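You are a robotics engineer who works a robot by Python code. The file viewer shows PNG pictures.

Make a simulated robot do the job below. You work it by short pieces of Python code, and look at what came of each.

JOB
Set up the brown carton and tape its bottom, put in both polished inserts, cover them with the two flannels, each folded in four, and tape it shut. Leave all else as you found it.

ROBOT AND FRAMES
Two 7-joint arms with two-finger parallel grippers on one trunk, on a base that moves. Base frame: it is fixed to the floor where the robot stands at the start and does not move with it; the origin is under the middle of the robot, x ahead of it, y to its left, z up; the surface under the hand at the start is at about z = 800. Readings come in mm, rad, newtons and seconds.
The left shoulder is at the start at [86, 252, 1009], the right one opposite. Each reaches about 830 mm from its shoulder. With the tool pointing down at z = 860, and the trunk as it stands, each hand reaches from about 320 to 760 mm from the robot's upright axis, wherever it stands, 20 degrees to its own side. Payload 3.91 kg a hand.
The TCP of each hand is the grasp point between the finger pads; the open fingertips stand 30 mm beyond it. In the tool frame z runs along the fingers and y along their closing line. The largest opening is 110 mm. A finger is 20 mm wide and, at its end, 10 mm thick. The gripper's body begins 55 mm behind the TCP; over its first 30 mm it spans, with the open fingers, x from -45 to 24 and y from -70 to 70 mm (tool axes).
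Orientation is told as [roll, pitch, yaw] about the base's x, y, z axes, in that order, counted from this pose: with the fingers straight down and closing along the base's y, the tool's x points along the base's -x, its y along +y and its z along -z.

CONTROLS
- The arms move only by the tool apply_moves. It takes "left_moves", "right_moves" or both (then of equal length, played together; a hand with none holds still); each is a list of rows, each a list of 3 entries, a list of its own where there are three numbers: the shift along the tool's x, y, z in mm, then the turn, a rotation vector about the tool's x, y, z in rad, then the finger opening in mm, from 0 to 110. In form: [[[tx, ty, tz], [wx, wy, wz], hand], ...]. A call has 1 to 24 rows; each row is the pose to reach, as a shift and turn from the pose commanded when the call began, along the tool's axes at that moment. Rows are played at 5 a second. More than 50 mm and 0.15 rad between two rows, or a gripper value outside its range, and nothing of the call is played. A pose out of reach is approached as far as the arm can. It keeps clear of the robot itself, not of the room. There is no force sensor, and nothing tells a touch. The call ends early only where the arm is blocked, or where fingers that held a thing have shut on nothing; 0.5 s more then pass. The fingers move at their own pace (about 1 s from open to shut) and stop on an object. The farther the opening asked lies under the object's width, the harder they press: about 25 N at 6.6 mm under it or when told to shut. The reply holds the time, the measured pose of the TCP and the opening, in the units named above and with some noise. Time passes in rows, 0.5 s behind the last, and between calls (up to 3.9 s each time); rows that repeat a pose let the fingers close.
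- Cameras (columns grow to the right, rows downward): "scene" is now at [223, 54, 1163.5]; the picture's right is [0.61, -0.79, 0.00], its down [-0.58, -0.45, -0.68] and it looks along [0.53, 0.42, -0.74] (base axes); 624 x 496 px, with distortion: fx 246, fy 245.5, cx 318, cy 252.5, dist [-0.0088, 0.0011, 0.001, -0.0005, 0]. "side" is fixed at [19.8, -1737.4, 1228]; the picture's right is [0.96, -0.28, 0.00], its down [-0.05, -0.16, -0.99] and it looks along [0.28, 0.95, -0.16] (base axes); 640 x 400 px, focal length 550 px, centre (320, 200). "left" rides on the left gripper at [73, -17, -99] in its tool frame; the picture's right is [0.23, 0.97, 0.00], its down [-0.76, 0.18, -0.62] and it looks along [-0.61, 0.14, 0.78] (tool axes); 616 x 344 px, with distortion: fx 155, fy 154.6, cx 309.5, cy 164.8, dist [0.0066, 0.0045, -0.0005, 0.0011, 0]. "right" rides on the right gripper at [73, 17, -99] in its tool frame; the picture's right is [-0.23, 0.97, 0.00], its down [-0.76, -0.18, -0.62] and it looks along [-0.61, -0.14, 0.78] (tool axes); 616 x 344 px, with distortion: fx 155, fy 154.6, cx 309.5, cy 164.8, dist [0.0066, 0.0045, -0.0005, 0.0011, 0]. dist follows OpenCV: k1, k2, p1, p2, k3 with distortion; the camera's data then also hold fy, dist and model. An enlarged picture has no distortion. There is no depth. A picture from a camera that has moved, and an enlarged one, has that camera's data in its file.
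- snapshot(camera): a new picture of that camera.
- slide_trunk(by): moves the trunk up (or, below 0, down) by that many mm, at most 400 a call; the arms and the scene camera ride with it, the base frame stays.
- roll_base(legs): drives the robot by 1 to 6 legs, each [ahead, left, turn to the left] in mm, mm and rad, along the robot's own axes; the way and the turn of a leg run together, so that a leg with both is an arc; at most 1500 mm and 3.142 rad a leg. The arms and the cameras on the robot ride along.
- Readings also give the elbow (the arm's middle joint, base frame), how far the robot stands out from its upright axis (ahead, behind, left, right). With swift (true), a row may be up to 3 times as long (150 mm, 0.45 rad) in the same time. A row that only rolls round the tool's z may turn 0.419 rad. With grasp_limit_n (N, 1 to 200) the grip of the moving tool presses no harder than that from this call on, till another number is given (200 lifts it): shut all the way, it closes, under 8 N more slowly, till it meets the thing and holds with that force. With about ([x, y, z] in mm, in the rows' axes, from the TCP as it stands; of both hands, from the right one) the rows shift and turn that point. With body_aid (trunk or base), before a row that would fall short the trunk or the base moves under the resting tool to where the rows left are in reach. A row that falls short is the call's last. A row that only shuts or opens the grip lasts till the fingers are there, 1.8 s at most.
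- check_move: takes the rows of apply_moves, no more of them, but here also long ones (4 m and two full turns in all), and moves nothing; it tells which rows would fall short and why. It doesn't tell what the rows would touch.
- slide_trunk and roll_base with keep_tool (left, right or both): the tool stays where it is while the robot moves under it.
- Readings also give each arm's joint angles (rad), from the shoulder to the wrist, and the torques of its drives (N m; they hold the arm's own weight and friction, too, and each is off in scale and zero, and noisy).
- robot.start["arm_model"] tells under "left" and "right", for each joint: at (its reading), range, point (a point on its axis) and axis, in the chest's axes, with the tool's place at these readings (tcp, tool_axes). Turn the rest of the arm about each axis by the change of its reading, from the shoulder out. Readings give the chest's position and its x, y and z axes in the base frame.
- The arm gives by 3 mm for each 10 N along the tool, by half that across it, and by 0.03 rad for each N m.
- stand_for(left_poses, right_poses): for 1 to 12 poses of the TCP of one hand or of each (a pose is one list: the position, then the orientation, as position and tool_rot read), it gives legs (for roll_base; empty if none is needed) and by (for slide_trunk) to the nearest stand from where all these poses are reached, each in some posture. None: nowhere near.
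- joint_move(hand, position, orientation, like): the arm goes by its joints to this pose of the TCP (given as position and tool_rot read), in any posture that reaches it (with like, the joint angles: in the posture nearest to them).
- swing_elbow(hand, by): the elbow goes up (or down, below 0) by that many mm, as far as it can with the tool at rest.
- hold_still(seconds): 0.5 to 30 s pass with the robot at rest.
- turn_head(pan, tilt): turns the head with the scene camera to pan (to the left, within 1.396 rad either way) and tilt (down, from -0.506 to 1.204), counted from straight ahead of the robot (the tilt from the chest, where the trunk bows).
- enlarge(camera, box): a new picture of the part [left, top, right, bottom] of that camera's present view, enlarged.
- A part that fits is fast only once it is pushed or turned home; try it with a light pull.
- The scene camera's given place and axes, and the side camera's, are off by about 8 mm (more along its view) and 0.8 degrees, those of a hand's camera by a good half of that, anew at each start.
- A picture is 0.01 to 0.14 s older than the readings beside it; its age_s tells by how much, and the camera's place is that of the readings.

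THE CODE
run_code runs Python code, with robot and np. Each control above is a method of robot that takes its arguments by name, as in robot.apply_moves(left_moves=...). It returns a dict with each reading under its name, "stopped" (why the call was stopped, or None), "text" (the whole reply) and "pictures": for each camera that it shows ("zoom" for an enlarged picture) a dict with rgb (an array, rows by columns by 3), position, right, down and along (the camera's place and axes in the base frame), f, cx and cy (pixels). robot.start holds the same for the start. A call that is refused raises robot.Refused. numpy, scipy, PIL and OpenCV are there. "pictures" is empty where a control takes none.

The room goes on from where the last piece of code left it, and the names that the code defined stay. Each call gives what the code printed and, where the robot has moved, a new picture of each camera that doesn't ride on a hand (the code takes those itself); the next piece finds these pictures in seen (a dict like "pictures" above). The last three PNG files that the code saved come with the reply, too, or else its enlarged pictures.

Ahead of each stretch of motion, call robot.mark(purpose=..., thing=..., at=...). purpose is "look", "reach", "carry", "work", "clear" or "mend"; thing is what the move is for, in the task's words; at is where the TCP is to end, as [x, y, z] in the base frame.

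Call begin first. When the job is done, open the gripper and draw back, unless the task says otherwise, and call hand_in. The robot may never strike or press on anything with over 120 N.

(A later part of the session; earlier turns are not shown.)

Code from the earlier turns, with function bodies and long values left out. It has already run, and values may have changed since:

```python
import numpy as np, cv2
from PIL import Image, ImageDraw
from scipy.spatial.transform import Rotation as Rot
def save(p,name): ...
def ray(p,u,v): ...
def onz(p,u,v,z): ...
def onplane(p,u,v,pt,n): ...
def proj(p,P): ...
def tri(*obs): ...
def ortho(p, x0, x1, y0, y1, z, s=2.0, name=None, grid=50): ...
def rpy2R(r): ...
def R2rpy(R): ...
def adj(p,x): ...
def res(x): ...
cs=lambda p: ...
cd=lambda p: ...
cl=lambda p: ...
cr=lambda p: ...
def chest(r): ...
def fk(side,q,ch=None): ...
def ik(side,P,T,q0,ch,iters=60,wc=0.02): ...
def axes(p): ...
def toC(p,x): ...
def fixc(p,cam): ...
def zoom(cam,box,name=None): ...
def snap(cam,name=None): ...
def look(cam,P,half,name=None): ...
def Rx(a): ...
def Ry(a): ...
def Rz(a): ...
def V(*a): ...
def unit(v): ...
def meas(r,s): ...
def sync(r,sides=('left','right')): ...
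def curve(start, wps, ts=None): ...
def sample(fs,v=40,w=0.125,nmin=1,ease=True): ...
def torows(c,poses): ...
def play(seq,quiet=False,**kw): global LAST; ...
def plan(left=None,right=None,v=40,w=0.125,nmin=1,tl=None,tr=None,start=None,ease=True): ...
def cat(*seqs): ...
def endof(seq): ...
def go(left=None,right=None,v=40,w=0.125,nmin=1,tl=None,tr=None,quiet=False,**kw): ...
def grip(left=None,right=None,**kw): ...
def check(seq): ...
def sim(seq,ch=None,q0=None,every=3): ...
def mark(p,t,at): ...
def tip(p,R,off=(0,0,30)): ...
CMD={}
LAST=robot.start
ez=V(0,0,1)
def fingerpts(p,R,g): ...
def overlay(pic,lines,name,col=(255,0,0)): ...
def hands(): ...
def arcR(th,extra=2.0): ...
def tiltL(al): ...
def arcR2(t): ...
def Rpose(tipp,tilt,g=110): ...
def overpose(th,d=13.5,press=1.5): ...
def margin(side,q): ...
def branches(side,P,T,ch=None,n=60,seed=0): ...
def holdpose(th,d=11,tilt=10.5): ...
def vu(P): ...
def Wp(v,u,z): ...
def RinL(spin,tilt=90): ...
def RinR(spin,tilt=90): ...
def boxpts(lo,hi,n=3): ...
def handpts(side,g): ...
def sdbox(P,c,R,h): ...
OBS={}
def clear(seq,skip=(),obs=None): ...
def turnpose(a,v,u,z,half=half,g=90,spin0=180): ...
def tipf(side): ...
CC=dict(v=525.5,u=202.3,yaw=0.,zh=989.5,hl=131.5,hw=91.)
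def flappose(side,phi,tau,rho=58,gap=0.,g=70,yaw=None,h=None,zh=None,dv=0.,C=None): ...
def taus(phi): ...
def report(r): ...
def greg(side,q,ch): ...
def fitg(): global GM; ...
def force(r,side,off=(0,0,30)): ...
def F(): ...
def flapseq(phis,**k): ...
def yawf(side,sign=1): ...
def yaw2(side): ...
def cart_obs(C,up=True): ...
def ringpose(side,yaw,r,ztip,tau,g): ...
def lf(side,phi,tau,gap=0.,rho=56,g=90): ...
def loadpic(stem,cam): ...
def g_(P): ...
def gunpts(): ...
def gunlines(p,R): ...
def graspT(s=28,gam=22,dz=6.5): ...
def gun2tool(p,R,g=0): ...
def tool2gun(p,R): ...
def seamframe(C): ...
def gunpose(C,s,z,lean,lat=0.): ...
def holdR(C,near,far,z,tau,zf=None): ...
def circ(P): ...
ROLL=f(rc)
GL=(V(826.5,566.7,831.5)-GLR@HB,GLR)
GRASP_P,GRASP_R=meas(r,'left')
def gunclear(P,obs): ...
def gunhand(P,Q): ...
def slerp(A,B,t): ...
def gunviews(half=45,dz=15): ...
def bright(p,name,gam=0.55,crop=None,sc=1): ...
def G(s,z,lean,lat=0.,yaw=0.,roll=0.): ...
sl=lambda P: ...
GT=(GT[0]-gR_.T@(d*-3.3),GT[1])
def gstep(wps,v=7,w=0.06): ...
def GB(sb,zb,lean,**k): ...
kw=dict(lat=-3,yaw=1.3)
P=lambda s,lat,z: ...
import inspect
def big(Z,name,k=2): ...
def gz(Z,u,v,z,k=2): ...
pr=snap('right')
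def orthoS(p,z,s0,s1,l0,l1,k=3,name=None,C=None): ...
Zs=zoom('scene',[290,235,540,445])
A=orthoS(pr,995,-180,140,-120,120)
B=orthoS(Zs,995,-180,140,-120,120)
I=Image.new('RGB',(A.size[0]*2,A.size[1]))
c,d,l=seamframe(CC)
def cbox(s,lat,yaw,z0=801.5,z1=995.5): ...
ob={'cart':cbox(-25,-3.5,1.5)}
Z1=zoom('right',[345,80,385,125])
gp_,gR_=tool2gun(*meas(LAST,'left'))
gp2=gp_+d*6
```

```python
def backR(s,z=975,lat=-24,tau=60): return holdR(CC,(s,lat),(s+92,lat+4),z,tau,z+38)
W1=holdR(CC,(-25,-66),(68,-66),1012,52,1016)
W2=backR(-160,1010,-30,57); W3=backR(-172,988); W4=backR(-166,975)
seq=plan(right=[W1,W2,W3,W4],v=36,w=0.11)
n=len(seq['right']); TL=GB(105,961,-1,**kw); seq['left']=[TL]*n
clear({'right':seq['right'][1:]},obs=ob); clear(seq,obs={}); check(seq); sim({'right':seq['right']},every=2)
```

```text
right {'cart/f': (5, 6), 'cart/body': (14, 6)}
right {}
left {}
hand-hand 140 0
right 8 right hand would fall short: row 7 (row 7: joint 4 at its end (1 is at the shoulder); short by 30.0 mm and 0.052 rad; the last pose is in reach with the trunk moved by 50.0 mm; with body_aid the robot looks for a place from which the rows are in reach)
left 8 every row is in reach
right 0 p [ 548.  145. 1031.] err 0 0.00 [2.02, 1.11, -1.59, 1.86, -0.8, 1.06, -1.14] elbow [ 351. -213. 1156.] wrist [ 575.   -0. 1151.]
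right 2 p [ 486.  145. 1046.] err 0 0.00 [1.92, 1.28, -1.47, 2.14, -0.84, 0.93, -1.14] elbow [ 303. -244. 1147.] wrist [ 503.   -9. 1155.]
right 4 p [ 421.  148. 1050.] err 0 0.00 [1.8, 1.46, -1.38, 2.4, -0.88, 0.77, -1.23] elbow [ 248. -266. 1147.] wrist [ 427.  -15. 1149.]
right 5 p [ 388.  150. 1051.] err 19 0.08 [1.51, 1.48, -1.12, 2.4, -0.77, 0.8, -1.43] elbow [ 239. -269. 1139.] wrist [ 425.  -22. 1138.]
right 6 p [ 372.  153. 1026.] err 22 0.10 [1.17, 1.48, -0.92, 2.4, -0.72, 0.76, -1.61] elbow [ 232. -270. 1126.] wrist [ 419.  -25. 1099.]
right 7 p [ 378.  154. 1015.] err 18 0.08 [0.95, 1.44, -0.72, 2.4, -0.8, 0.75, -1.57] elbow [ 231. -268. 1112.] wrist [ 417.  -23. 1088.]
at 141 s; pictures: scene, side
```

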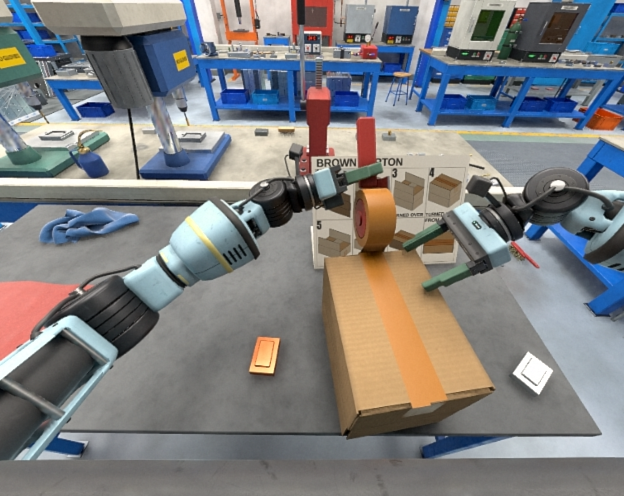

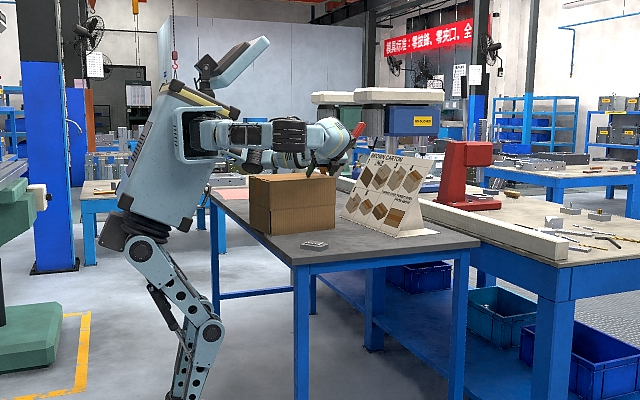

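```python
W1=holdR(CC,(-15,-68),(78,-68),1010,52,1014)
W2=backR(-112,1008,-30,62)
seq=plan(right=[W1,W2],v=36,w=0.11)
n=len(seq['right']); TL=GB(107,961,-1,**kw); seq['left']=[TL]*n
clear({'right':seq['right'][1:]},obs=ob); 
mark('reach','carton: back its near wall for the cut',backR(-164)[0])
r=play(seq)
r=robot.roll_base(legs=[[-60,0,0]],keep_tool='left'); report(r); sync(r,('right',)); print(r['robot x, y, heading'])
print(sl(CMD['right'][0]), sl(backR(-172,1008,-30,62)[0]))
seq=plan(right=[backR(-172,988,-26,62),backR(-167,975,-24,62)],v=20,w=0.1); clear(seq,obs=ob); check(seq)
```

```text
right {'cart/f': (10, 4), 'cart/body': (32, 4)}
rows 6
left at [ 709.2  272.2 1109.1] gap 22.0 dev [-0.9 -0.  -0.1] rotdev [-0.3  0.6  1.8] q [1.55, 0.2, -1.04, 1.22, -0.55, 0.45, -0.82]
right at [ 432.5  157.2 1047.4] gap 88.0 dev [-0.3 -0.7  0.3] rotdev [ 1.3 -2.8 -4.7] q [1.87, 1.43, -1.53, 2.35, -0.7, 0.68, -1.54]
left at [ 710.3  274.  1109.1] gap 22.0 dev [ 0.2  1.8 -0.1] rotdev [-1.5  2.2  1.8] q [1.65, 0.02, -0.95, 0.76, -0.52, 0.7, -0.93]
right at [ 374.1  151.7 1047. ] gap 88.0 dev [-58.7  -6.2  -0.1] rotdev [ 0.3  0.5 -2.5] q [1.87, 1.42, -1.53, 2.35, -0.7, 0.68, -1.54]
[2.0, 291.7, 0.103]
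[-132.   -46.5 1047. ] [-133.3  -52.2 1047.1]
right {'cart/f': (6, 2), 'cart/body': (13, 2)}
right 3 every row is in reach
at 144 s; pictures: scene, side
```

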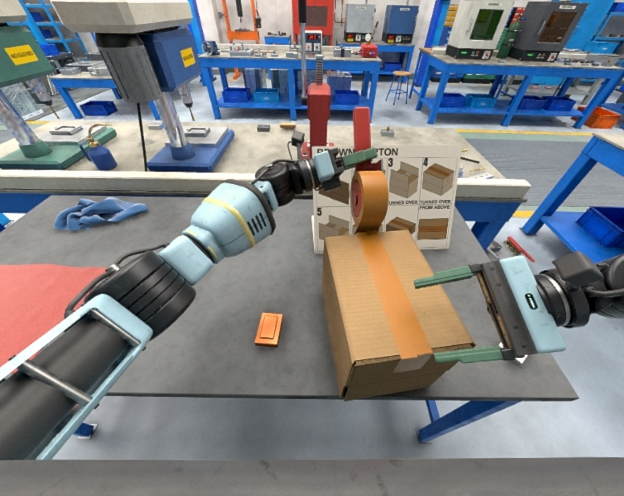

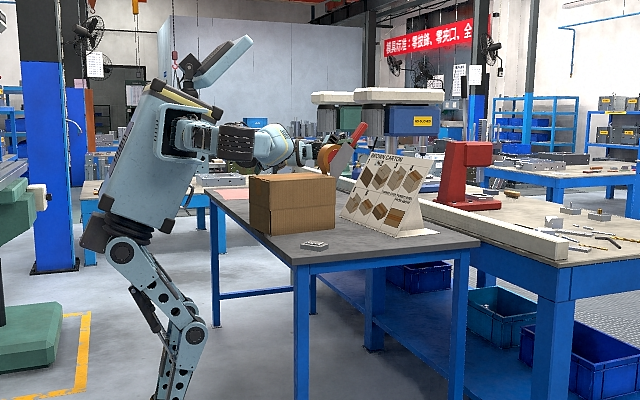

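```python
s1=plan(right=[backR(-172,988,-24,62),backR(-166,975,-22,62)],v=20,w=0.1)
s2=plan(right=[backR(-152,975,-22,62)],v=5,start=endof(s1))
seq=cat(s1,s2); seq['left']=[CMD['left']]*len(seq['right'])
mark('work','carton: press it against the blade to cut the tape',seq['right'][-1][0])
print(LAST['left_joint torques'])
r=play(seq); F(); print(r['left_joint torques'])
gp_,gR_=tool2gun(*meas(LAST,'left')); print(sl(gp_))
Z3=look('side',gp_+V(-15,0,20),55,'c.png'); Z2=look('scene',gp_+V(0,0,60),90,'b.png'); big(snap('right'),'a.png')
```

```text
[24.48, -2.4, 7.75, 5.87, 1.21, 0.21, 0.09]
rows 7
left at [ 710.9  275.5 1110.8] gap 22.2 dev [0.8 3.3 1.6] rotdev [  1.2 -15.7  12.9] q [1.65, 0.02, -0.94, 0.75, -0.52, 0.7, -0.95]
right at [ 388.8  157.9 1014.3] gap 89.2 dev [-3.2  0.2  0.2] rotdev [-0.2 12.4  6.1] q [1.79, 1.36, -1.55, 2.27, -0.7, 0.66, -1.62]
F ('left', array([ 4.6,  1.6, -3.6])) ('right', array([-7.5, -4.6,  2.7]))
[22.42, -5.73, 5.88, 7.21, 1.22, 1.2, 0.62]
[124.4  -1.6 936.1]
at 146 s; pictures: scene, side, c.png, b.png, a.png
```

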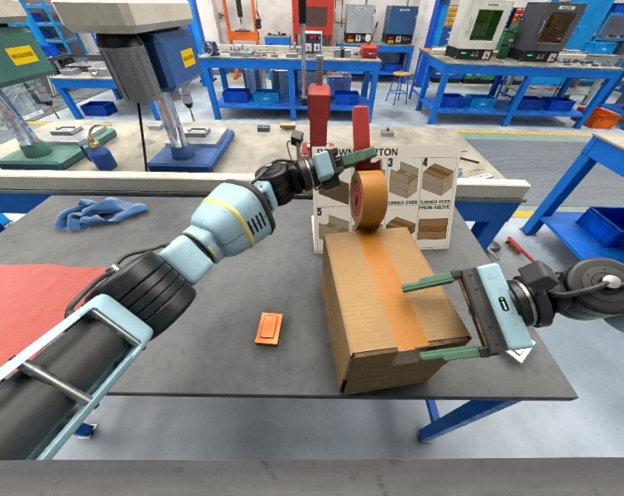

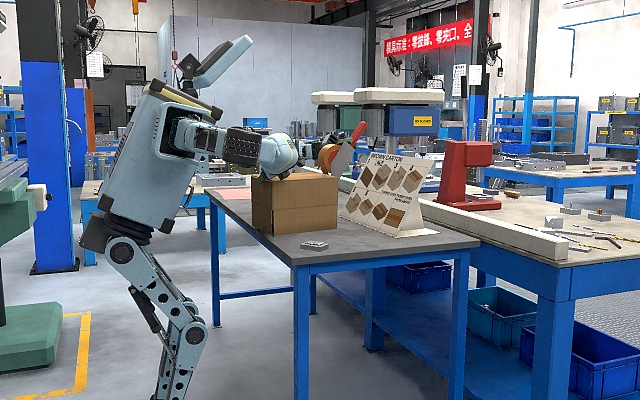

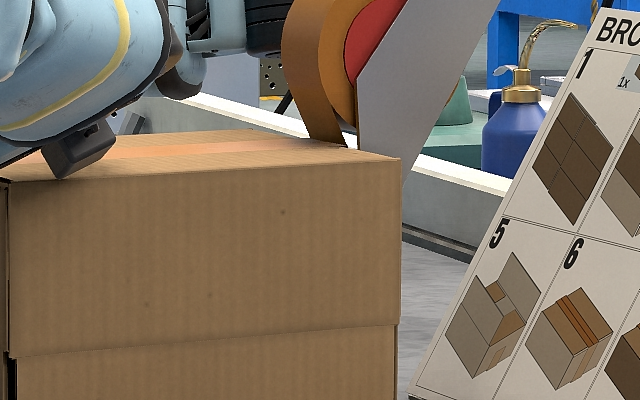

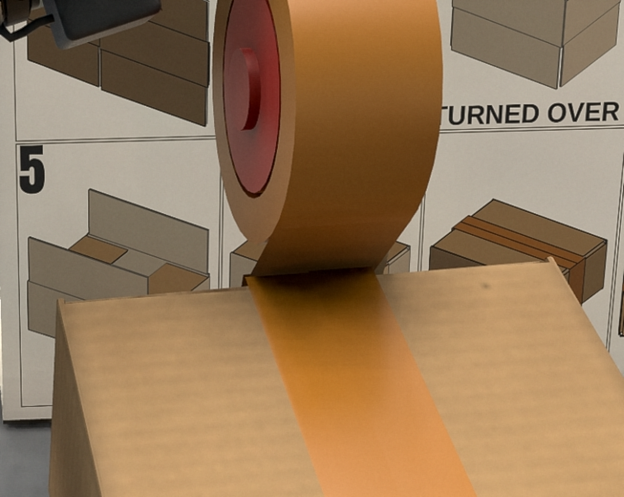

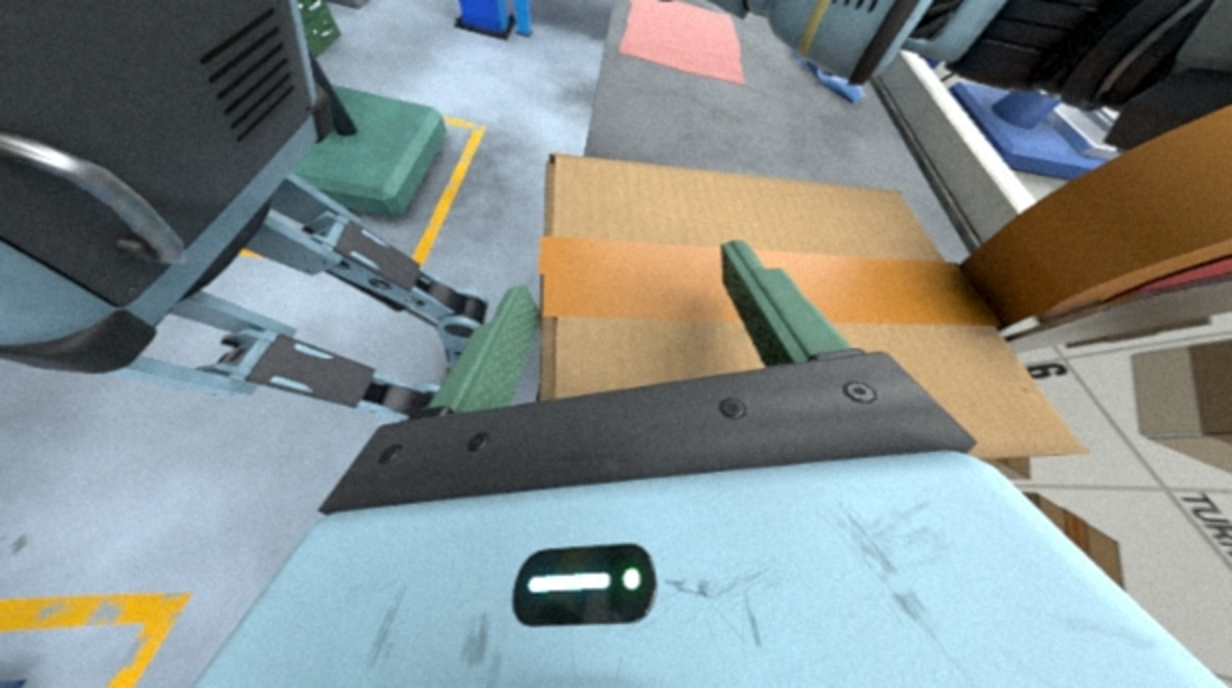

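```python
seq={'right':[backR(-149,975,-22,62)],'left':[CMD['left']]}
r=play(seq); F(); print(r['left_joint torques'])
T1=G(140,940,-6,**kw); T2=G(150,985,-10,**kw); T3=G(150,1022,-10,**kw)
mark('clear','tape gun: lift it off the cut tail',T3[0])
gstep([T1,T2,T3],v=25,w=0.1)
gp_,gR_=tool2gun(*meas(LAST,'left'))
Z3=look('side',gp_+V(-15,0,-10),55,'c.png'); Z2=look('scene',gp_+V(0,0,0),60,'b.png'); big(look('right',gp_,60),'a.png')
```

```text
rows 1
left at [ 710.9  275.8 1111.7] gap 22.2 dev [0.8 3.6 2.5] rotdev [  0.2 -16.5  12.4] q [1.65, 0.02, -0.94, 0.75, -0.52, 0.7, -0.95]
right at [ 390.1  158.6 1013.8] gap 89.5 dev [-4.8  0.3 -0.3] rotdev [-0.2 15.   7.6] q [1.79, 1.35, -1.55, 2.26, -0.7, 0.66, -1.62]
F ('left', array([ 5.8,  1.4, -2.5])) ('right', array([-9.3, -4.6,  4.2]))
[21.78, -5.89, 5.37, 7.03, 1.08, 1.42, 0.61]
rows 6
left at [ 710.8  273.2 1209. ] gap 22.0 dev [-1.   1.3  0.2] rotdev [-4.8  4.4 -0.3] q [1.81, 0.01, -0.93, 0.74, -0.55, 0.72, -0.91]
right at [ 394.3  159.3 1014.7] gap 88.0 dev [-0.6  1.   0.6] rotdev [ 1.2 -0.2 -2.2] q [1.79, 1.35, -1.55, 2.26, -0.71, 0.65, -1.62]
F ('left', array([ 0.2, -0.9, -4.9])) ('right', array([-0.7, -4.4,  2.6]))
roller [ 148.3   -2.2 1022.6] t7 [-0.21, 0.13]
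at 149 s; pictures: scene, side, c.png, b.png, a.png
```

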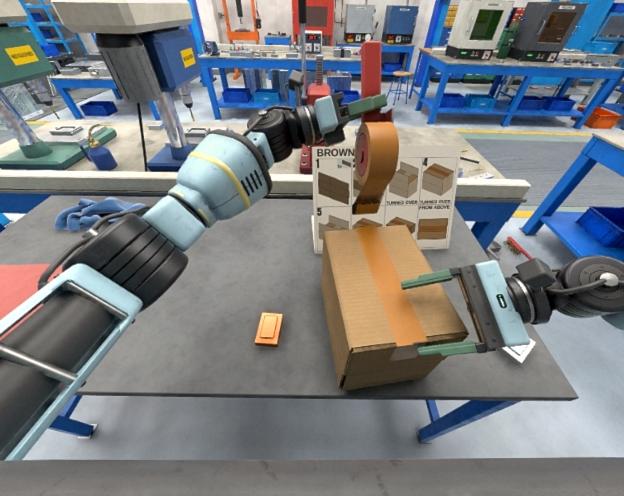

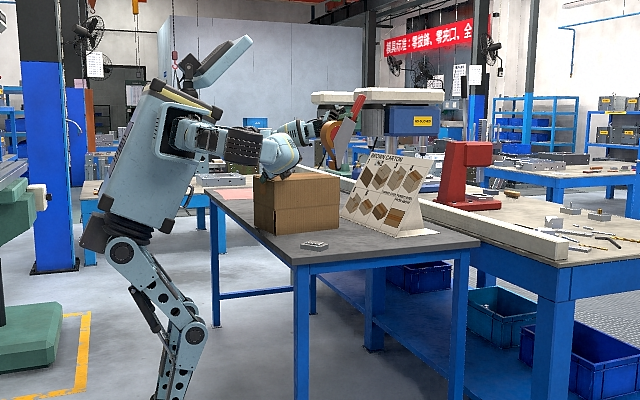

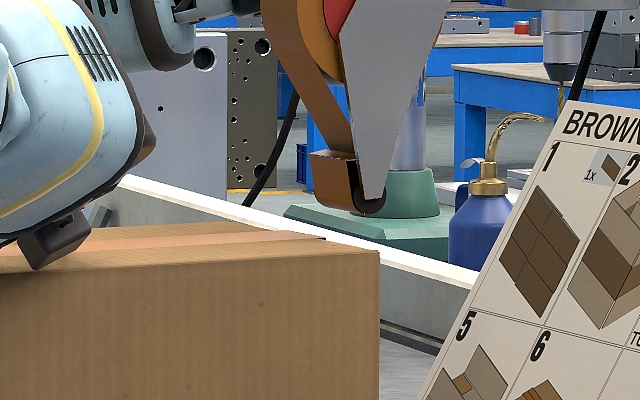

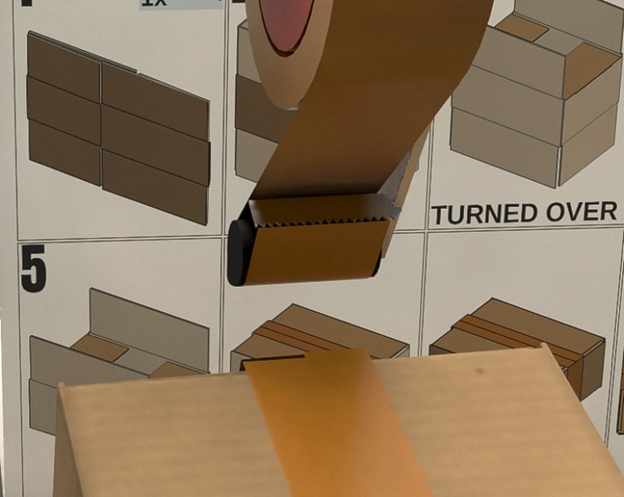

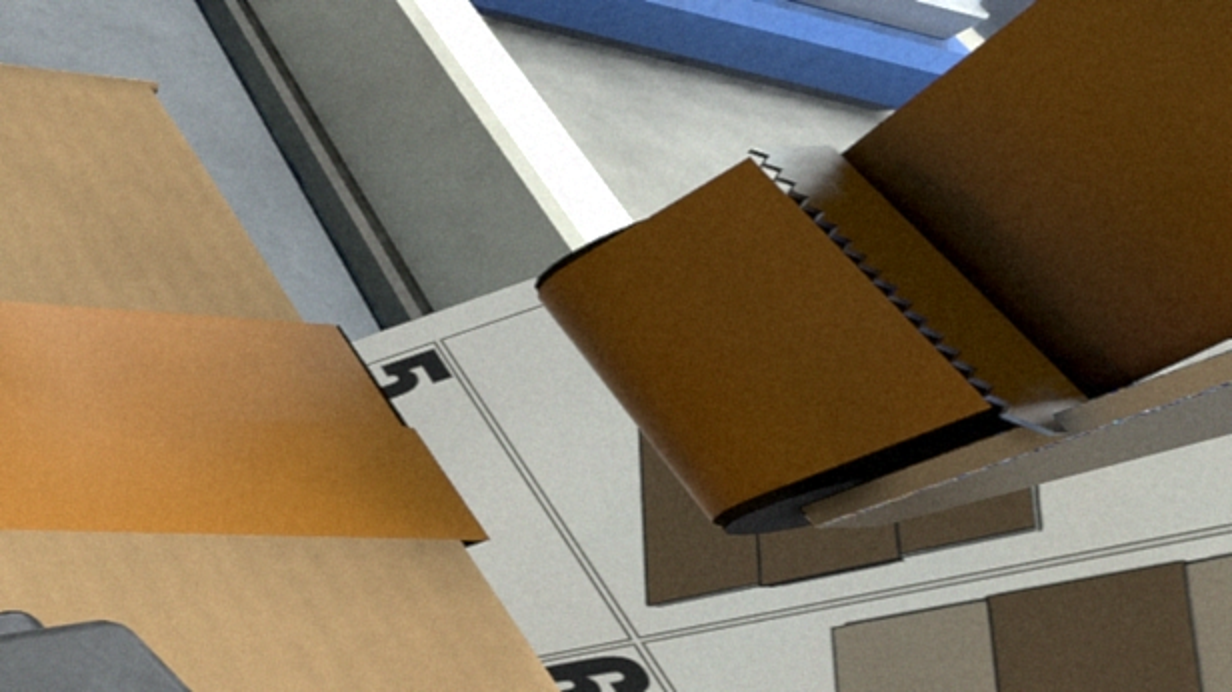

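```python
G0=graspT(29,15,8.5); print(GT[0],G0[0],np.degrees(Rot.from_matrix(GT[1]@G0[1].T).as_rotvec()))
print(GRASP_P,GRASP_R,GL)
Rg=GRASP_R@GT[1].T; print('gun frame at grasp by GT',GRASP_P-Rg@GT[0],np.degrees(Rot.from_matrix(Rg).as_rotvec()))
gp_,gR_=tool2gun(*meas(LAST,'left'))
Zs=look('scene',gp_+V(0,0,110),150); overlay(Zs,gunlines(gp_,gR_),'a.png')
Zb=look('side',gp_+V(20,0,110),140); overlay(Zb,gunlines(gp_,gR_),'b.png')
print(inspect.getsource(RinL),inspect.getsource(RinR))
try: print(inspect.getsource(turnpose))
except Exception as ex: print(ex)
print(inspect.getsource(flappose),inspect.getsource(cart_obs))
```

```text
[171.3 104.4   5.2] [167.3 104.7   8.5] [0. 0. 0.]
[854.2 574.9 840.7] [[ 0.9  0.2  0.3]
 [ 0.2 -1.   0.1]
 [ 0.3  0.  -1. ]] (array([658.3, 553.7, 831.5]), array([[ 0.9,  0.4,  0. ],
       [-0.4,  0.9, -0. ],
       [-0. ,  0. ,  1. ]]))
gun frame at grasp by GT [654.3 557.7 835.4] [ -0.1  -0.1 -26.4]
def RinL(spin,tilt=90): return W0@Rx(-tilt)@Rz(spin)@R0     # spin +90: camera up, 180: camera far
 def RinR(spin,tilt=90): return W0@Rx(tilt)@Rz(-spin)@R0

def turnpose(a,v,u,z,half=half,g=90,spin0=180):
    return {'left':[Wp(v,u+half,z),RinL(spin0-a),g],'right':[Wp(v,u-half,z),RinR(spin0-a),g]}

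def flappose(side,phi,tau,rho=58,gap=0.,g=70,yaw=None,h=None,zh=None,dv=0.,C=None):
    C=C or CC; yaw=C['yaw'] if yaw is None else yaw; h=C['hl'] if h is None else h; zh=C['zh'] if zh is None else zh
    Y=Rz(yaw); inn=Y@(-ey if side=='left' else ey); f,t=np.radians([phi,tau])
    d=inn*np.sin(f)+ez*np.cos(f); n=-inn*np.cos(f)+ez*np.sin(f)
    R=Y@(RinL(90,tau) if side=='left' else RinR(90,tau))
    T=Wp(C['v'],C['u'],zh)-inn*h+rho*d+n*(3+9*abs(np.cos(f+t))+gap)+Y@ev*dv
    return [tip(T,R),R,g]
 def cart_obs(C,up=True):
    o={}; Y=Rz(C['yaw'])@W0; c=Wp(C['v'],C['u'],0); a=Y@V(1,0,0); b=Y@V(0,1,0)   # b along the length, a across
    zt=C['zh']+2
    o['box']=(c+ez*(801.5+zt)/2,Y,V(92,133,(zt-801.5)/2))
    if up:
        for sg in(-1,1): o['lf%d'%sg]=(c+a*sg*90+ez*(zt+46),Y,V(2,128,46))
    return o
at 149 s; pictures: a.png, b.png
```

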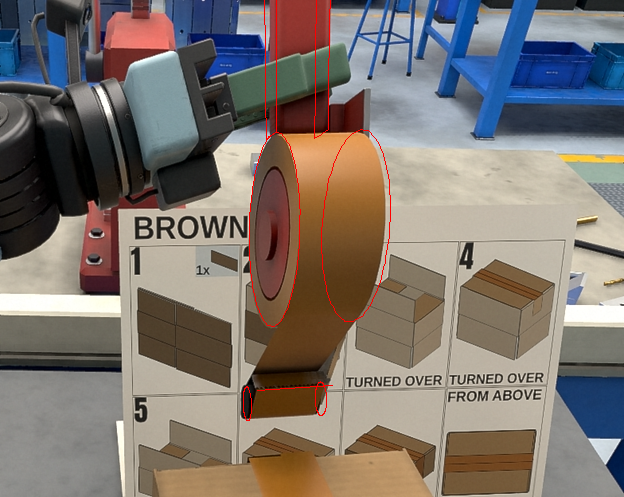

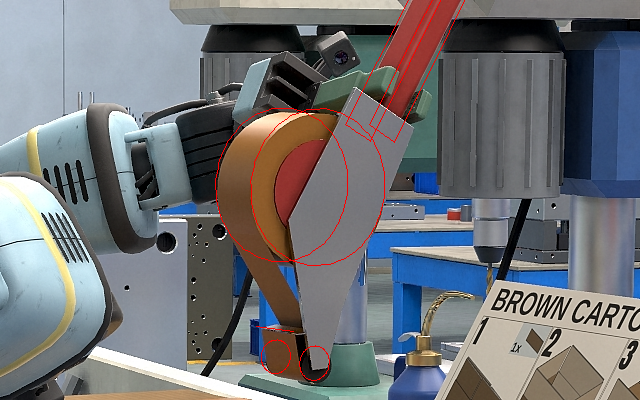

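```python
ob=dict(OBS); ob['cart']=cbox(-13,-3.5,1.5)
PARK=[Wp(690,655,842),GRASP_R.copy(),0]
R_0=CMD['left'][1]
LW=[[Wp(735,330,1205),slerp(R_0,GRASP_R,0.25),0],[Wp(715,520,1110),slerp(R_0,GRASP_R,0.72),0],[Wp(692,645,925),GRASP_R,0],[PARK[0]+ez*18,GRASP_R,0]]
def sideR(side,s,lat,z,spin,tilt,yaw=1.5,g=90,off=(-9,0,31)):
    c,d,l=seamframe(CC); Y=Rz(CC['yaw']-90+yaw)
    R=Y@(RinL(spin,tilt) if side=='left' else RinR(spin,tilt))
    return [tip(c+d*s+l*lat+ez*z,R,off),R,g]
RW=[backR(-160,980,-50,64),sideR('right',-90,-122,965,90,76),sideR('right',-13,-115,908,90,90)]
seq=plan(left=LW,right=RW,v=42,w=0.135)
clear(seq,obs=ob); gunclear(seq['left'],ob) if False else None
check(seq); sim(seq,every=3)
```

```text
left {'table/f': (27, 17)}
right {'cart/f': (1, 6), 'cart/body': (19, 0)}
hand-hand 288 0
left 18 every row is in reach
right 18 every row is in reach
left 0 p [ 710.  295. 1209.] err 0 0.00 [1.83, 0.11, -1.01, 0.85, -0.59, 0.65, -0.78] elbow [ 364.  594. 1111.] wrist [ 637.  468. 1178.]
left 3 p [ 699.  406. 1205.] err 0 0.00 [2.07, 0.47, -1.4, 1.17, -0.78, 0.56, -0.16] elbow [ 329.  705. 1178.] wrist [ 596.  562. 1239.]
left 6 p [ 683.  494. 1176.] err 0 0.00 [2.26, 0.62, -1.63, 1.26, -1.04, 0.73, 0.27] elbow [ 296.  744. 1224.] wrist [ 572.  614. 1273.]
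left 9 p [ 663.  578. 1118.] err 0 0.00 [2.28, 0.69, -1.69, 1.28, -1.29, 1.01, 0.5] elbow [ 282.  762. 1226.] wrist [ 565.  646. 1265.]
left 12 p [ 641.  660. 1028.] err 0 0.00 [2.19, 0.72, -1.72, 1.25, -1.51, 1.21, 0.6] elbow [ 280.  771. 1198.] wrist [ 573.  675. 1205.]
left 15 p [625. 711. 917.] err 0 0.00 [2.0, 0.73, -1.73, 1.18, -1.67, 1.2, 0.62] elbow [ 281.  774. 1147.] wrist [ 577.  700. 1101.]
left 17 p [623. 719. 860.] err 0 0.00 [1.87, 0.72, -1.69, 1.12, -1.72, 1.11, 0.6] elbow [ 281.  770. 1115.] wrist [ 575.  708. 1044.]
right 0 p [ 393.  148. 1016.] err 0 0.00 [1.73, 1.38, -1.49, 2.26, -0.68, 0.69, -1.66] elbow [ 211. -264. 1132.] wrist [ 404.  -26. 1092.]
right 3 p [ 393.  109. 1016.] err 0 0.00 [1.59, 1.46, -1.36, 2.19, -0.53, 0.83, -1.79] elbow [ 185. -273. 1134.] wrist [ 410.  -68. 1085.]
right 6 p [ 407.   79. 1005.] err 0 0.00 [1.49, 1.44, -1.29, 2.04, -0.45, 1.0, -1.77] elbow [ 188. -272. 1127.] wrist [ 436.  -98. 1067.]
right 9 p [429.  60. 987.] err 0 0.00 [1.4, 1.36, -1.23, 1.86, -0.39, 1.15, -1.72] elbow [ 206. -263. 1108.] wrist [ 469. -119. 1038.]
right 12 p [456.  60. 965.] err 0 0.00 [1.32, 1.24, -1.18, 1.69, -0.35, 1.24, -1.74] elbow [ 229. -247. 1079.] wrist [ 500. -122.  998.]
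right 15 p [492.  69. 934.] err 0 0.00 [1.24, 1.07, -1.11, 1.45, -0.32, 1.35, -1.81] elbow [ 258. -216. 1037.] wrist [ 535. -115.  946.]
right 17 p [511.  78. 917.] err 0 0.00 [1.21, 0.96, -1.07, 1.31, -0.33, 1.41, -1.86] elbow [ 274. -193. 1013.] wrist [ 554. -107.  917.]
at 149 s; pictures: scene, side
```

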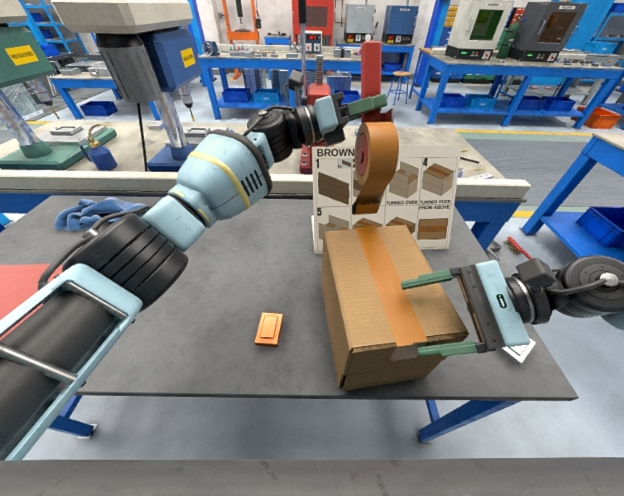

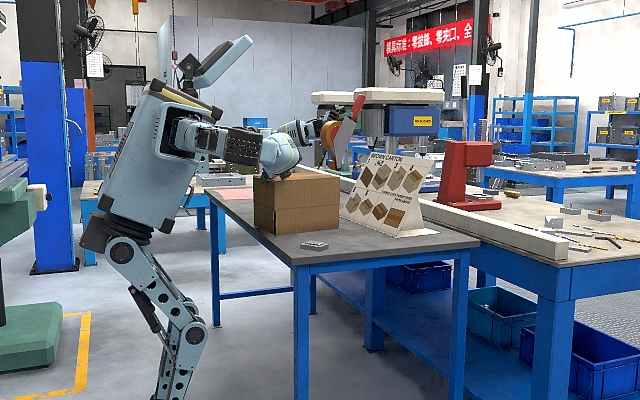

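```python
RW=[backR(-162,982,-52,64),backR(-150,982,-122,72),sideR('right',-70,-128,945,90,82),sideR('right',-13,-115,908,90,90)]
seq=plan(left=LW,right=RW,v=42,w=0.135)
clear(seq,obs=ob); gunclear(seq['left'],ob)
def camof(side,p,R):
    sy=-1 if side=='left' else 1
    return dict(position=p+R@V(73,17*sy,-99),right=R@V(-0.23*sy,0.97,0),down=R@V(-0.76,-0.18*sy,-0.62),along=R@V(-0.61,-0.14*sy,0.78),f=155,cx=309.5,cy=164.8)
c,d,l=seamframe(CC); FT=c+d*120+ez*960
for i,(p,R,g) in enumerate(seq['left']):
    cm=camof('left',p,R); print(i,sl(cm['position']),proj(cm,FT)[0],(FT-cm['position'])@cm['along'])
```

```text
left {'table/f': (27, 17)}
right {'cart/f': (5, 0), 'cart/body': (20, 0)}
hand-hand 288 0
gun {'table/roller': (26.2, 17), 'cart/roller': (26.5, 1), 'table/roll': (23.2, 17), 'table/blade': (26.3, 17)}
0 [ 257.5  141.6 1244.9] [248.7 294.7] 254.88405232175276
1 [ 257.7  177.3 1253.7] [257.6 259.1] 304.3179197954474
2 [ 257.9  210.7 1261.9] [268.2 233.4] 350.0255742118004
3 [ 257.9  241.5 1269.2] [279.8 214.5] 390.3647708427074
4 [ 257.6  267.9 1272.6] [292.7 200.3] 421.35476813287715
5 [ 257.5  290.7 1271.1] [306.8 189.7] 442.10927331500125
6 [ 257.6  311.3 1265.6] [322.5 182.1] 453.13356446298013
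7 [ 258.3  330.7 1256.2] [339.9 177.4] 454.63396825606327
8 [ 259.4  350.2 1242.8] [359.7 175.8] 446.7134011506025
9 [ 261.   371.  1224.9] [382.6 177.9] 429.4148840886504
10 [ 262.9  393.  1201.8] [409.8 184.9] 402.1393040223074
11 [ 265.   412.3 1174. ] [441.1 197.8] 365.1426608413104
12 [ 267.2  429.7 1142.8] [477.4 217.9] 322.4537675907974
13 [ 269.1  445.5 1108.4] [520.5 246.5] 277.56127297182013
14 [ 270.3  459.4 1071.3] [572.4 284. ] 233.88119060437032
15 [ 270.1  470.3 1031.7] [634.2 325.7] 195.52150064201342
16 [269.4 477.2 991. ] [717.3 379.2] 159.2217853910789
17 [269.3 478.7 974.5] [761.9 408.6] 144.3724146953086
at 149 s; pictures: none, as the robot has not moved
```

```python
def part(seq,a,b=None): return {s:P[a:b] for s,P in seq.items()}
mark('carry','tape gun: lay it aside on the table',PARK[0])
play(part(seq,0,9),quiet=True)
Zt=look('left',FT,75); big(Zt,'a.png')
r=play(part(seq,9)); F()
gp_,gR_=tool2gun(*meas(LAST,'left'))
Zs=look('scene',gp_+V(110,0,0),170); overlay(Zs,gunlines(gp_,gR_),'b.png'); big(snap('right'),'c.png')
```

```text
rows 9
left at [620.8 720.5 859.7] gap 22.0 dev [-2.   1.3 -0.3] rotdev [1.9 0.5 0.5] q [2.1, 0.65, -2.17, 1.13, -1.41, 0.91, 0.6]
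right at [510.6  79.9 917.3] gap 88.0 dev [-0.7  1.8  0.3] rotdev [ 3.7 -0.7  2.6] q [1.52, 1.0, -1.58, 1.31, -0.05, 1.38, -2.05]
F ('left', array([ 3.3,  1.3, -7.3])) ('right', array([ 0.4, -3. , -1.4]))
at 153 s; pictures: scene, side, a.png, b.png, c.png
```

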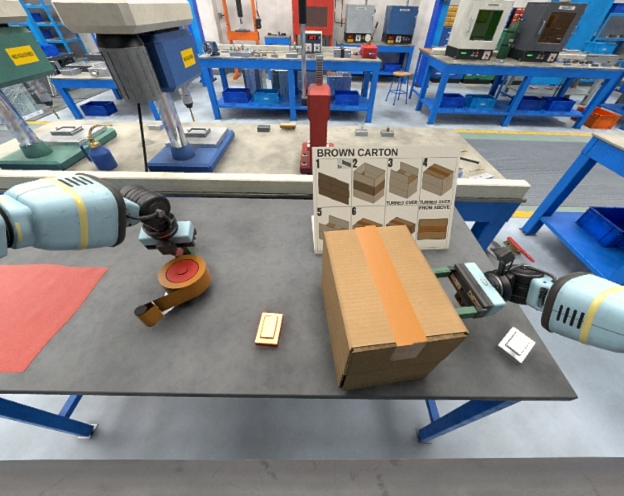

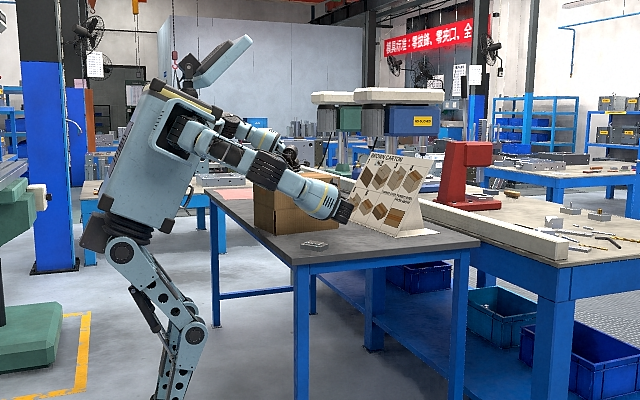

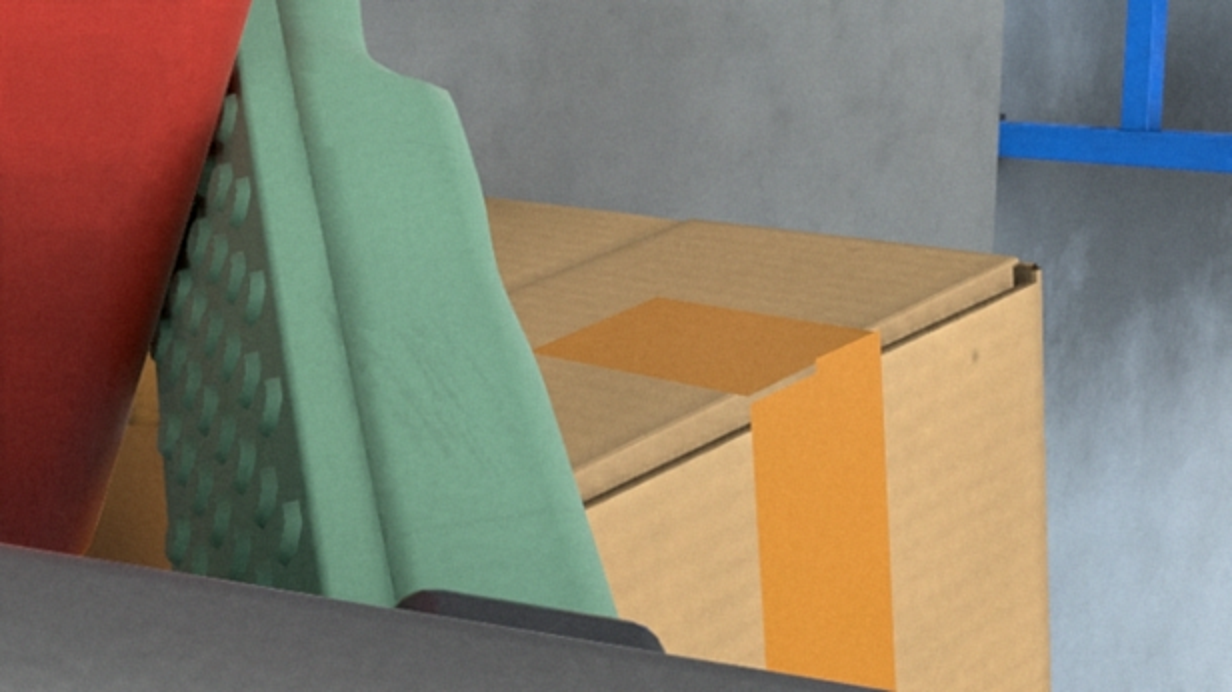

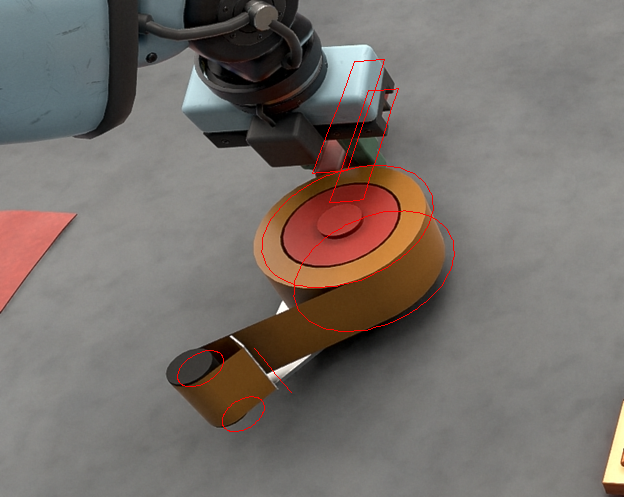

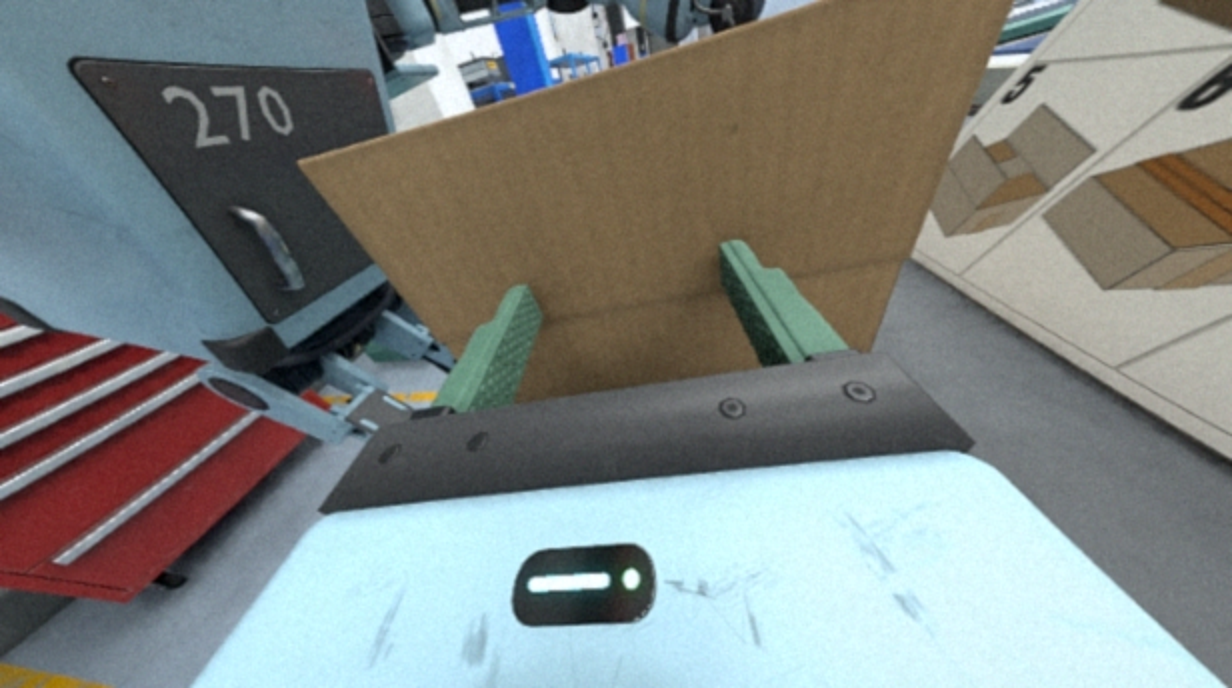

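```python
Zs=zoom('scene',[290,210,520,400])
B=orthoS(Zs,995,-180,150,-120,120,name='a.png')
pr=snap('right')
c,d,l=seamframe(CC)
# right wall seen by the right camera
for nm,(u,v) in dict(nt=(298,162),hinge1=(545,320),hinge2=(905,259),fb=(873,348),ft=(1008,0),tp=(818,0)).items():
    print(nm,sl(onplane(pr,u/2,v/2,c+l*(-95.5),Rz(1.5)@l)))
print(sl(pr['position']))
print(sl(onplane(Zt,655/2,297/2,c+d*120,d)),sl(onplane(Zt,880/2,331/2,c+d*120,d)),sl(onplane(Zt,685/2,221/2,c+d*120,d)))
```

```text
nt [-135.   -99.   994.2]
hinge1 [-63.9 -97.2 894. ]
hinge2 [126.4 -92.2 890.8]
fb [127.2 -92.2 829.6]
ft [126.1 -92.2 980.8]
tp [ 69.2 -93.7 995.7]
[   7.7 -241.5  989.9]
[120.  -45.7 935.9] [120.  -44.1 999.2] [ 120.  -120.9  891.2]
at 153 s; pictures: a.png
```

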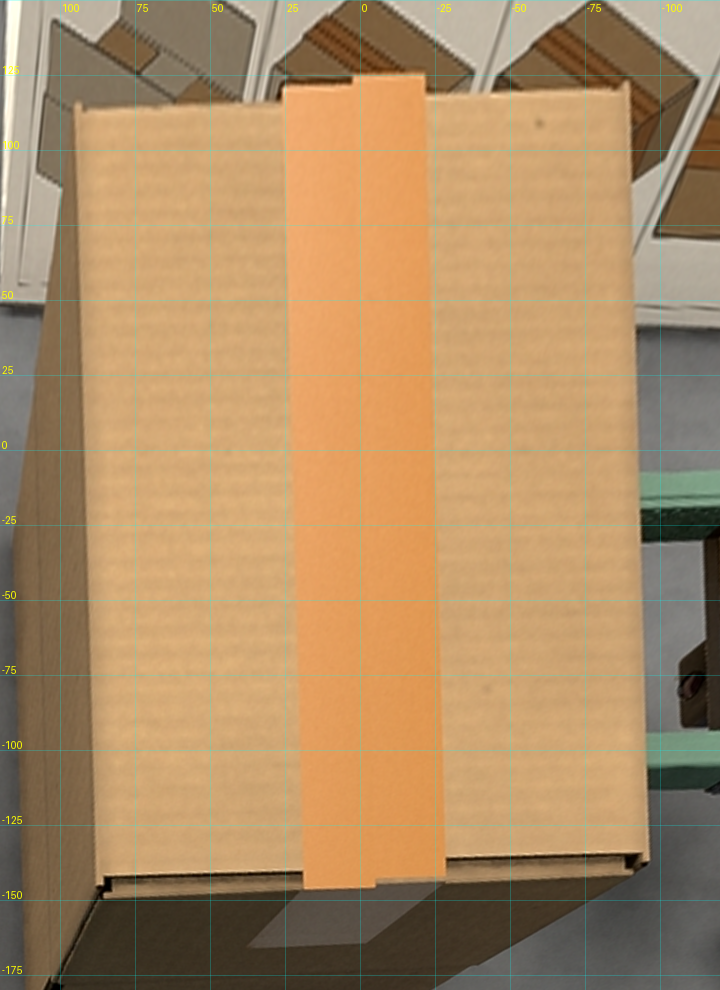

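```python
c,d,l=seamframe(CC)
gpk,gRk=tool2gun(PARK[0],PARK[1]); gpk[2]=831.5
ob=dict(OBS); ob['cart']=cbox(-10,-2,1.5)
ob['groll']=(gpk+gRk@ROLL+ez*3,gRk,V(52,52,33)); ob['ghead']=(gpk+gRk@V(35,8,0),gRk,V(48,24,29))
def armclear(seq,obs,rad=58):
    ch=chest(LAST)
    for s,P in seq.items():
        q=np.array(LAST[s+'_joint angles']); best={}
        for i,(p,R,g) in enumerate(P):
            q,e_,er,pts=ik(s,p,R,q,ch,iters=25)
            X=np.concatenate([np.linspace(pts[3],pts[5],12),np.linspace(pts[5],p-R[:,2]*130,3)])
            for n,(cc,Rb,h) in obs.items():
                dd=sdbox(X,cc,Rb,h).min()-rad
                if n not in best or dd<best[n][0]: best[n]=(round(float(dd)),i)
        print(s,'arm',{k:v for k,v in best.items() if v[0]<40})
def turn2(a,z,half,tilt,s=-10,lat=-2,yaw=1.5,g=90):
    c,d,l=seamframe(CC); l2=Rz(yaw)@l; out={}
    for side,sg in(('left',1),('right',-1)):
        R=Rz(CC['yaw']-90+yaw)@(RinL(90,90) if side=='left' else RinR(90,90))
        R=Rot.from_rotvec(l2*np.radians(a)).as_matrix()@R@Ry(90-tilt)
        out[side]=[tip(c+d*s+l*lat+ez*z+l2*sg*half,R,(-9,0,31)),R,g]
    return out
T=turn2(180,890,93,60); print(T['left'][1],T['right'][1])
dn=plan(left=[PARK],v=12)
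PO=[PARK[0],PARK[1],62]
LW=[[PARK[0]+ez*45-PARK[1][:,2]*10,PARK[1],66],[Wp(610,520,965),slerp(PARK[1],turn2(0,908,112,90)['left'][1],0.45),80],turn2(0,925,150,88)['left'],turn2(0,908,108,90)['left']]
st=dict(CMD); st['left']=PO
go_=plan(left=LW,right=[turn2(0,908,108,90)['right']],v=42,w=0.135,start=st)
clear(go_,obs=ob); armclear(go_,ob)
A_=[0,8,30,60,90,120,150,170,180]; Z_=[925,950,985,997,995,990,968,930,900]; TI=[90,90,90,88,84,76,67,61,60]
TW=[turn2(a,z,90,t,yaw=1.5*(1-a/180),lat=-2*(1-a/180)) for a,z,t in zip(A_,Z_,TI)]
st=turn2(0,908,90,90)
tseq=plan(left=[t['left'] for t in TW],right=[t['right'] for t in TW],v=30,w=0.13,start=st,tl=[8,18,40,70,100,130,160,183,200],tr=[8,18,40,70,100,130,160,183,200])
o2={k:v for k,v in ob.items() if k!='cart'}
clear(tseq,obs=o2); full=cat(go_,tseq); armclear(full,o2); check(full)
for a,z in zip(A_,Z_):
    a_=np.radians(a); print(a,round(z-801.5-(max(106.5*np.cos(a_),-87.5*np.cos(a_))+132*abs(np.sin(a_)))),end='; ')
```

```text
[[-0.1  1.   0.2]
 [ 0.5  0.2 -0.8]
 [-0.9  0.  -0.5]] [[ 0.1 -1.  -0.2]
 [-0.5 -0.2  0.8]
 [-0.9 -0.  -0.5]]
left {'table/f': (34, 0), 'cart/f': (17, 18), 'groll/f': (11, 0)}
right {'cart/f': (17, 18)}
hand-hand 218 18
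left arm {'copper': (36, 18)}
right arm {}
left {'copper/cam': (31, 26)}
right {}
hand-hand 181 25
left arm {'copper': (36, 18)}
right arm {}
left 46 every row is in reach
right 46 right hand would fall short: row 24 (row 24: joint 6, 7 at its end (1 is at the shoulder); short by 8.0 mm and 1.466 rad; another posture of the arm reaches the last pose; with body_aid the robot looks for a place from which the rows are in reach)
0 17; 8 25; 30 25; 60 28; 90 62; 120 30; 150 25; 170 19; 180 11;
at 153 s; pictures: scene, side
```

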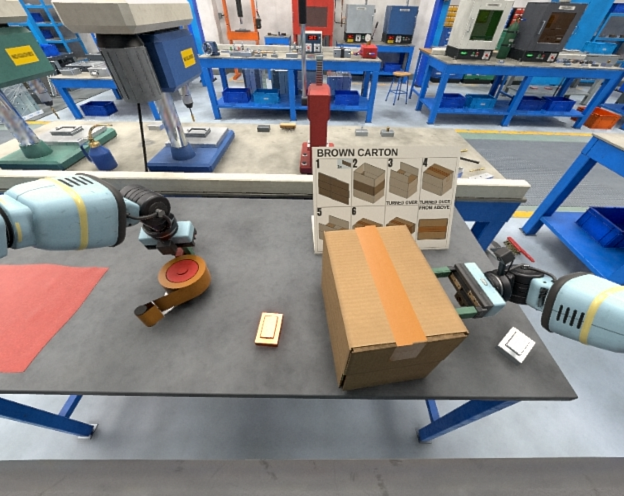

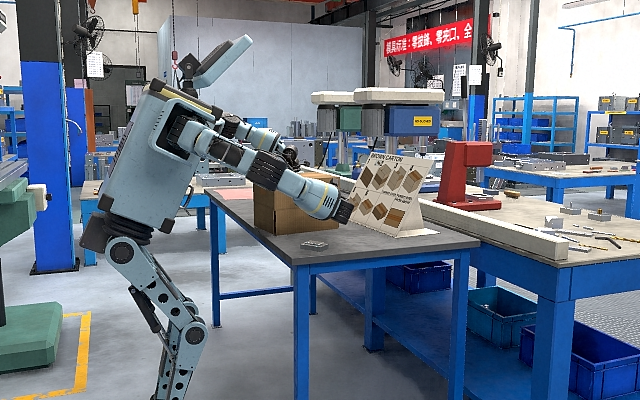

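```python
def torows(c,poses):
    out=[]; prev=np.zeros(3)
    for p,R,g in poses:
        w=Rot.from_matrix(c[1].T@R).as_rotvec(); n=np.linalg.norm(w)
        if n>1e-6:
            w2=w*(n-2*np.pi)/n
            if np.linalg.norm(w2-prev)<np.linalg.norm(w-prev): w=w2
        prev=w; out.append([(c[1].T@(p-c[0])).round(3).tolist(),w.round(5).tolist(),round(float(g),2)])
    return out
check(full); sim(full,every=5)
```

```text
left 46 every row is in reach
right 46 every row is in reach
left 0 p [622. 719. 867.] err 0 0.00 [2.08, 0.67, -2.09, 1.13, -1.46, 0.95, 0.6] elbow [ 291.  762. 1161.] wrist [ 574.  708. 1050.]
left 5 p [582. 634. 957.] err 0 0.00 [1.99, 0.99, -1.68, 1.68, -1.68, 0.82, 0.52] elbow [ 213.  830. 1149.] wrist [ 483.  686. 1111.]
left 10 p [524. 533. 963.] err 0 0.00 [1.6, 1.1, -1.41, 1.93, -1.41, 0.37, -0.14] elbow [ 170.  846. 1090.] wrist [ 416.  665. 1047.]
left 15 p [455. 446. 945.] err 0 0.00 [0.91, 0.84, -0.8, 1.89, -0.73, 0.62, -1.42] elbow [138. 794. 954.] wrist [397. 627. 947.]
left 20 p [459. 338. 956.] err 0 0.00 [1.08, 0.63, -1.0, 1.86, -0.92, 0.49, -1.2] elbow [199. 742. 939.] wrist [416. 523. 956.]
left 25 p [464. 340. 998.] err 0 0.00 [1.27, 0.7, -1.14, 1.92, -0.76, 0.39, -0.58] elbow [224. 762. 982.] wrist [421. 525. 997.]
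left 30 p [465. 341. 998.] err 0 0.00 [1.34, 0.74, -1.25, 1.95, -0.56, 0.26, -0.12] elbow [227. 771. 998.] wrist [411. 523. 994.]
left 35 p [461. 341. 991.] err 0 0.00 [1.57, 0.79, -1.53, 2.06, -0.31, -0.01, 0.33] elbow [ 243.  785. 1048.] wrist [ 386.  514. 1008.]
left 40 p [458. 340. 972.] err 0 0.00 [1.93, 0.74, -1.88, 2.1, 0.19, -0.14, 0.61] elbow [ 276.  778. 1127.] wrist [ 385.  504. 1035.]
left 45 p [460. 341. 908.] err 0 0.00 [2.16, 0.53, -2.26, 1.89, 0.56, 0.15, 0.87] elbow [ 316.  727. 1182.] wrist [ 427.  502. 1003.]
right 0 p [511.  78. 917.] err 0 0.00 [1.49, 1.0, -1.53, 1.3, -0.08, 1.38, -2.03] elbow [ 294. -198. 1055.] wrist [ 554. -107.  917.]
right 5 p [513.  80. 917.] err 0 0.00 [1.35, 0.98, -1.3, 1.3, -0.2, 1.39, -1.94] elbow [ 285. -195. 1035.] wrist [ 556. -105.  917.]
right 10 p [514.  82. 917.] err 0 0.00 [1.27, 0.96, -1.15, 1.3, -0.28, 1.4, -1.89] elbow [ 280. -192. 1020.] wrist [ 557. -103.  917.]
right 15 p [515.  83. 917.] err 0 0.00 [1.21, 0.94, -1.05, 1.29, -0.35, 1.41, -1.84] elbow [ 276. -188. 1009.] wrist [ 558. -102.  917.]
right 20 p [513. 102. 956.] err 0 0.00 [1.21, 0.96, -0.99, 1.42, -0.37, 1.33, -1.62] elbow [ 274. -194. 1017.] wrist [556. -83. 956.]
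right 25 p [517. 103. 998.] err 0 0.00 [1.32, 1.02, -1.05, 1.49, -0.29, 1.28, -0.94] elbow [ 277. -204. 1041.] wrist [557. -82. 996.]
right 30 p [517. 103. 998.] err 0 0.00 [1.35, 1.07, -1.13, 1.55, -0.23, 1.18, -0.36] elbow [ 270. -215. 1053.] wrist [544. -85. 997.]
right 35 p [512. 102. 991.] err 0 0.00 [1.38, 1.17, -1.2, 1.69, -0.24, 0.98, 0.25] elbow [ 250. -234. 1072.] wrist [ 514.  -88. 1008.]
right 40 p [507. 101. 972.] err 0 0.00 [1.52, 1.21, -1.32, 1.77, -0.5, 0.89, 1.04] elbow [ 250. -240. 1094.] wrist [ 506.  -78. 1035.]
right 45 p [509. 103. 908.] err 0 0.00 [1.56, 1.07, -1.42, 1.6, -0.69, 1.08, 1.58] elbow [ 285. -213. 1080.] wrist [ 541.  -59. 1003.]
at 153 s; pictures: scene, side
```

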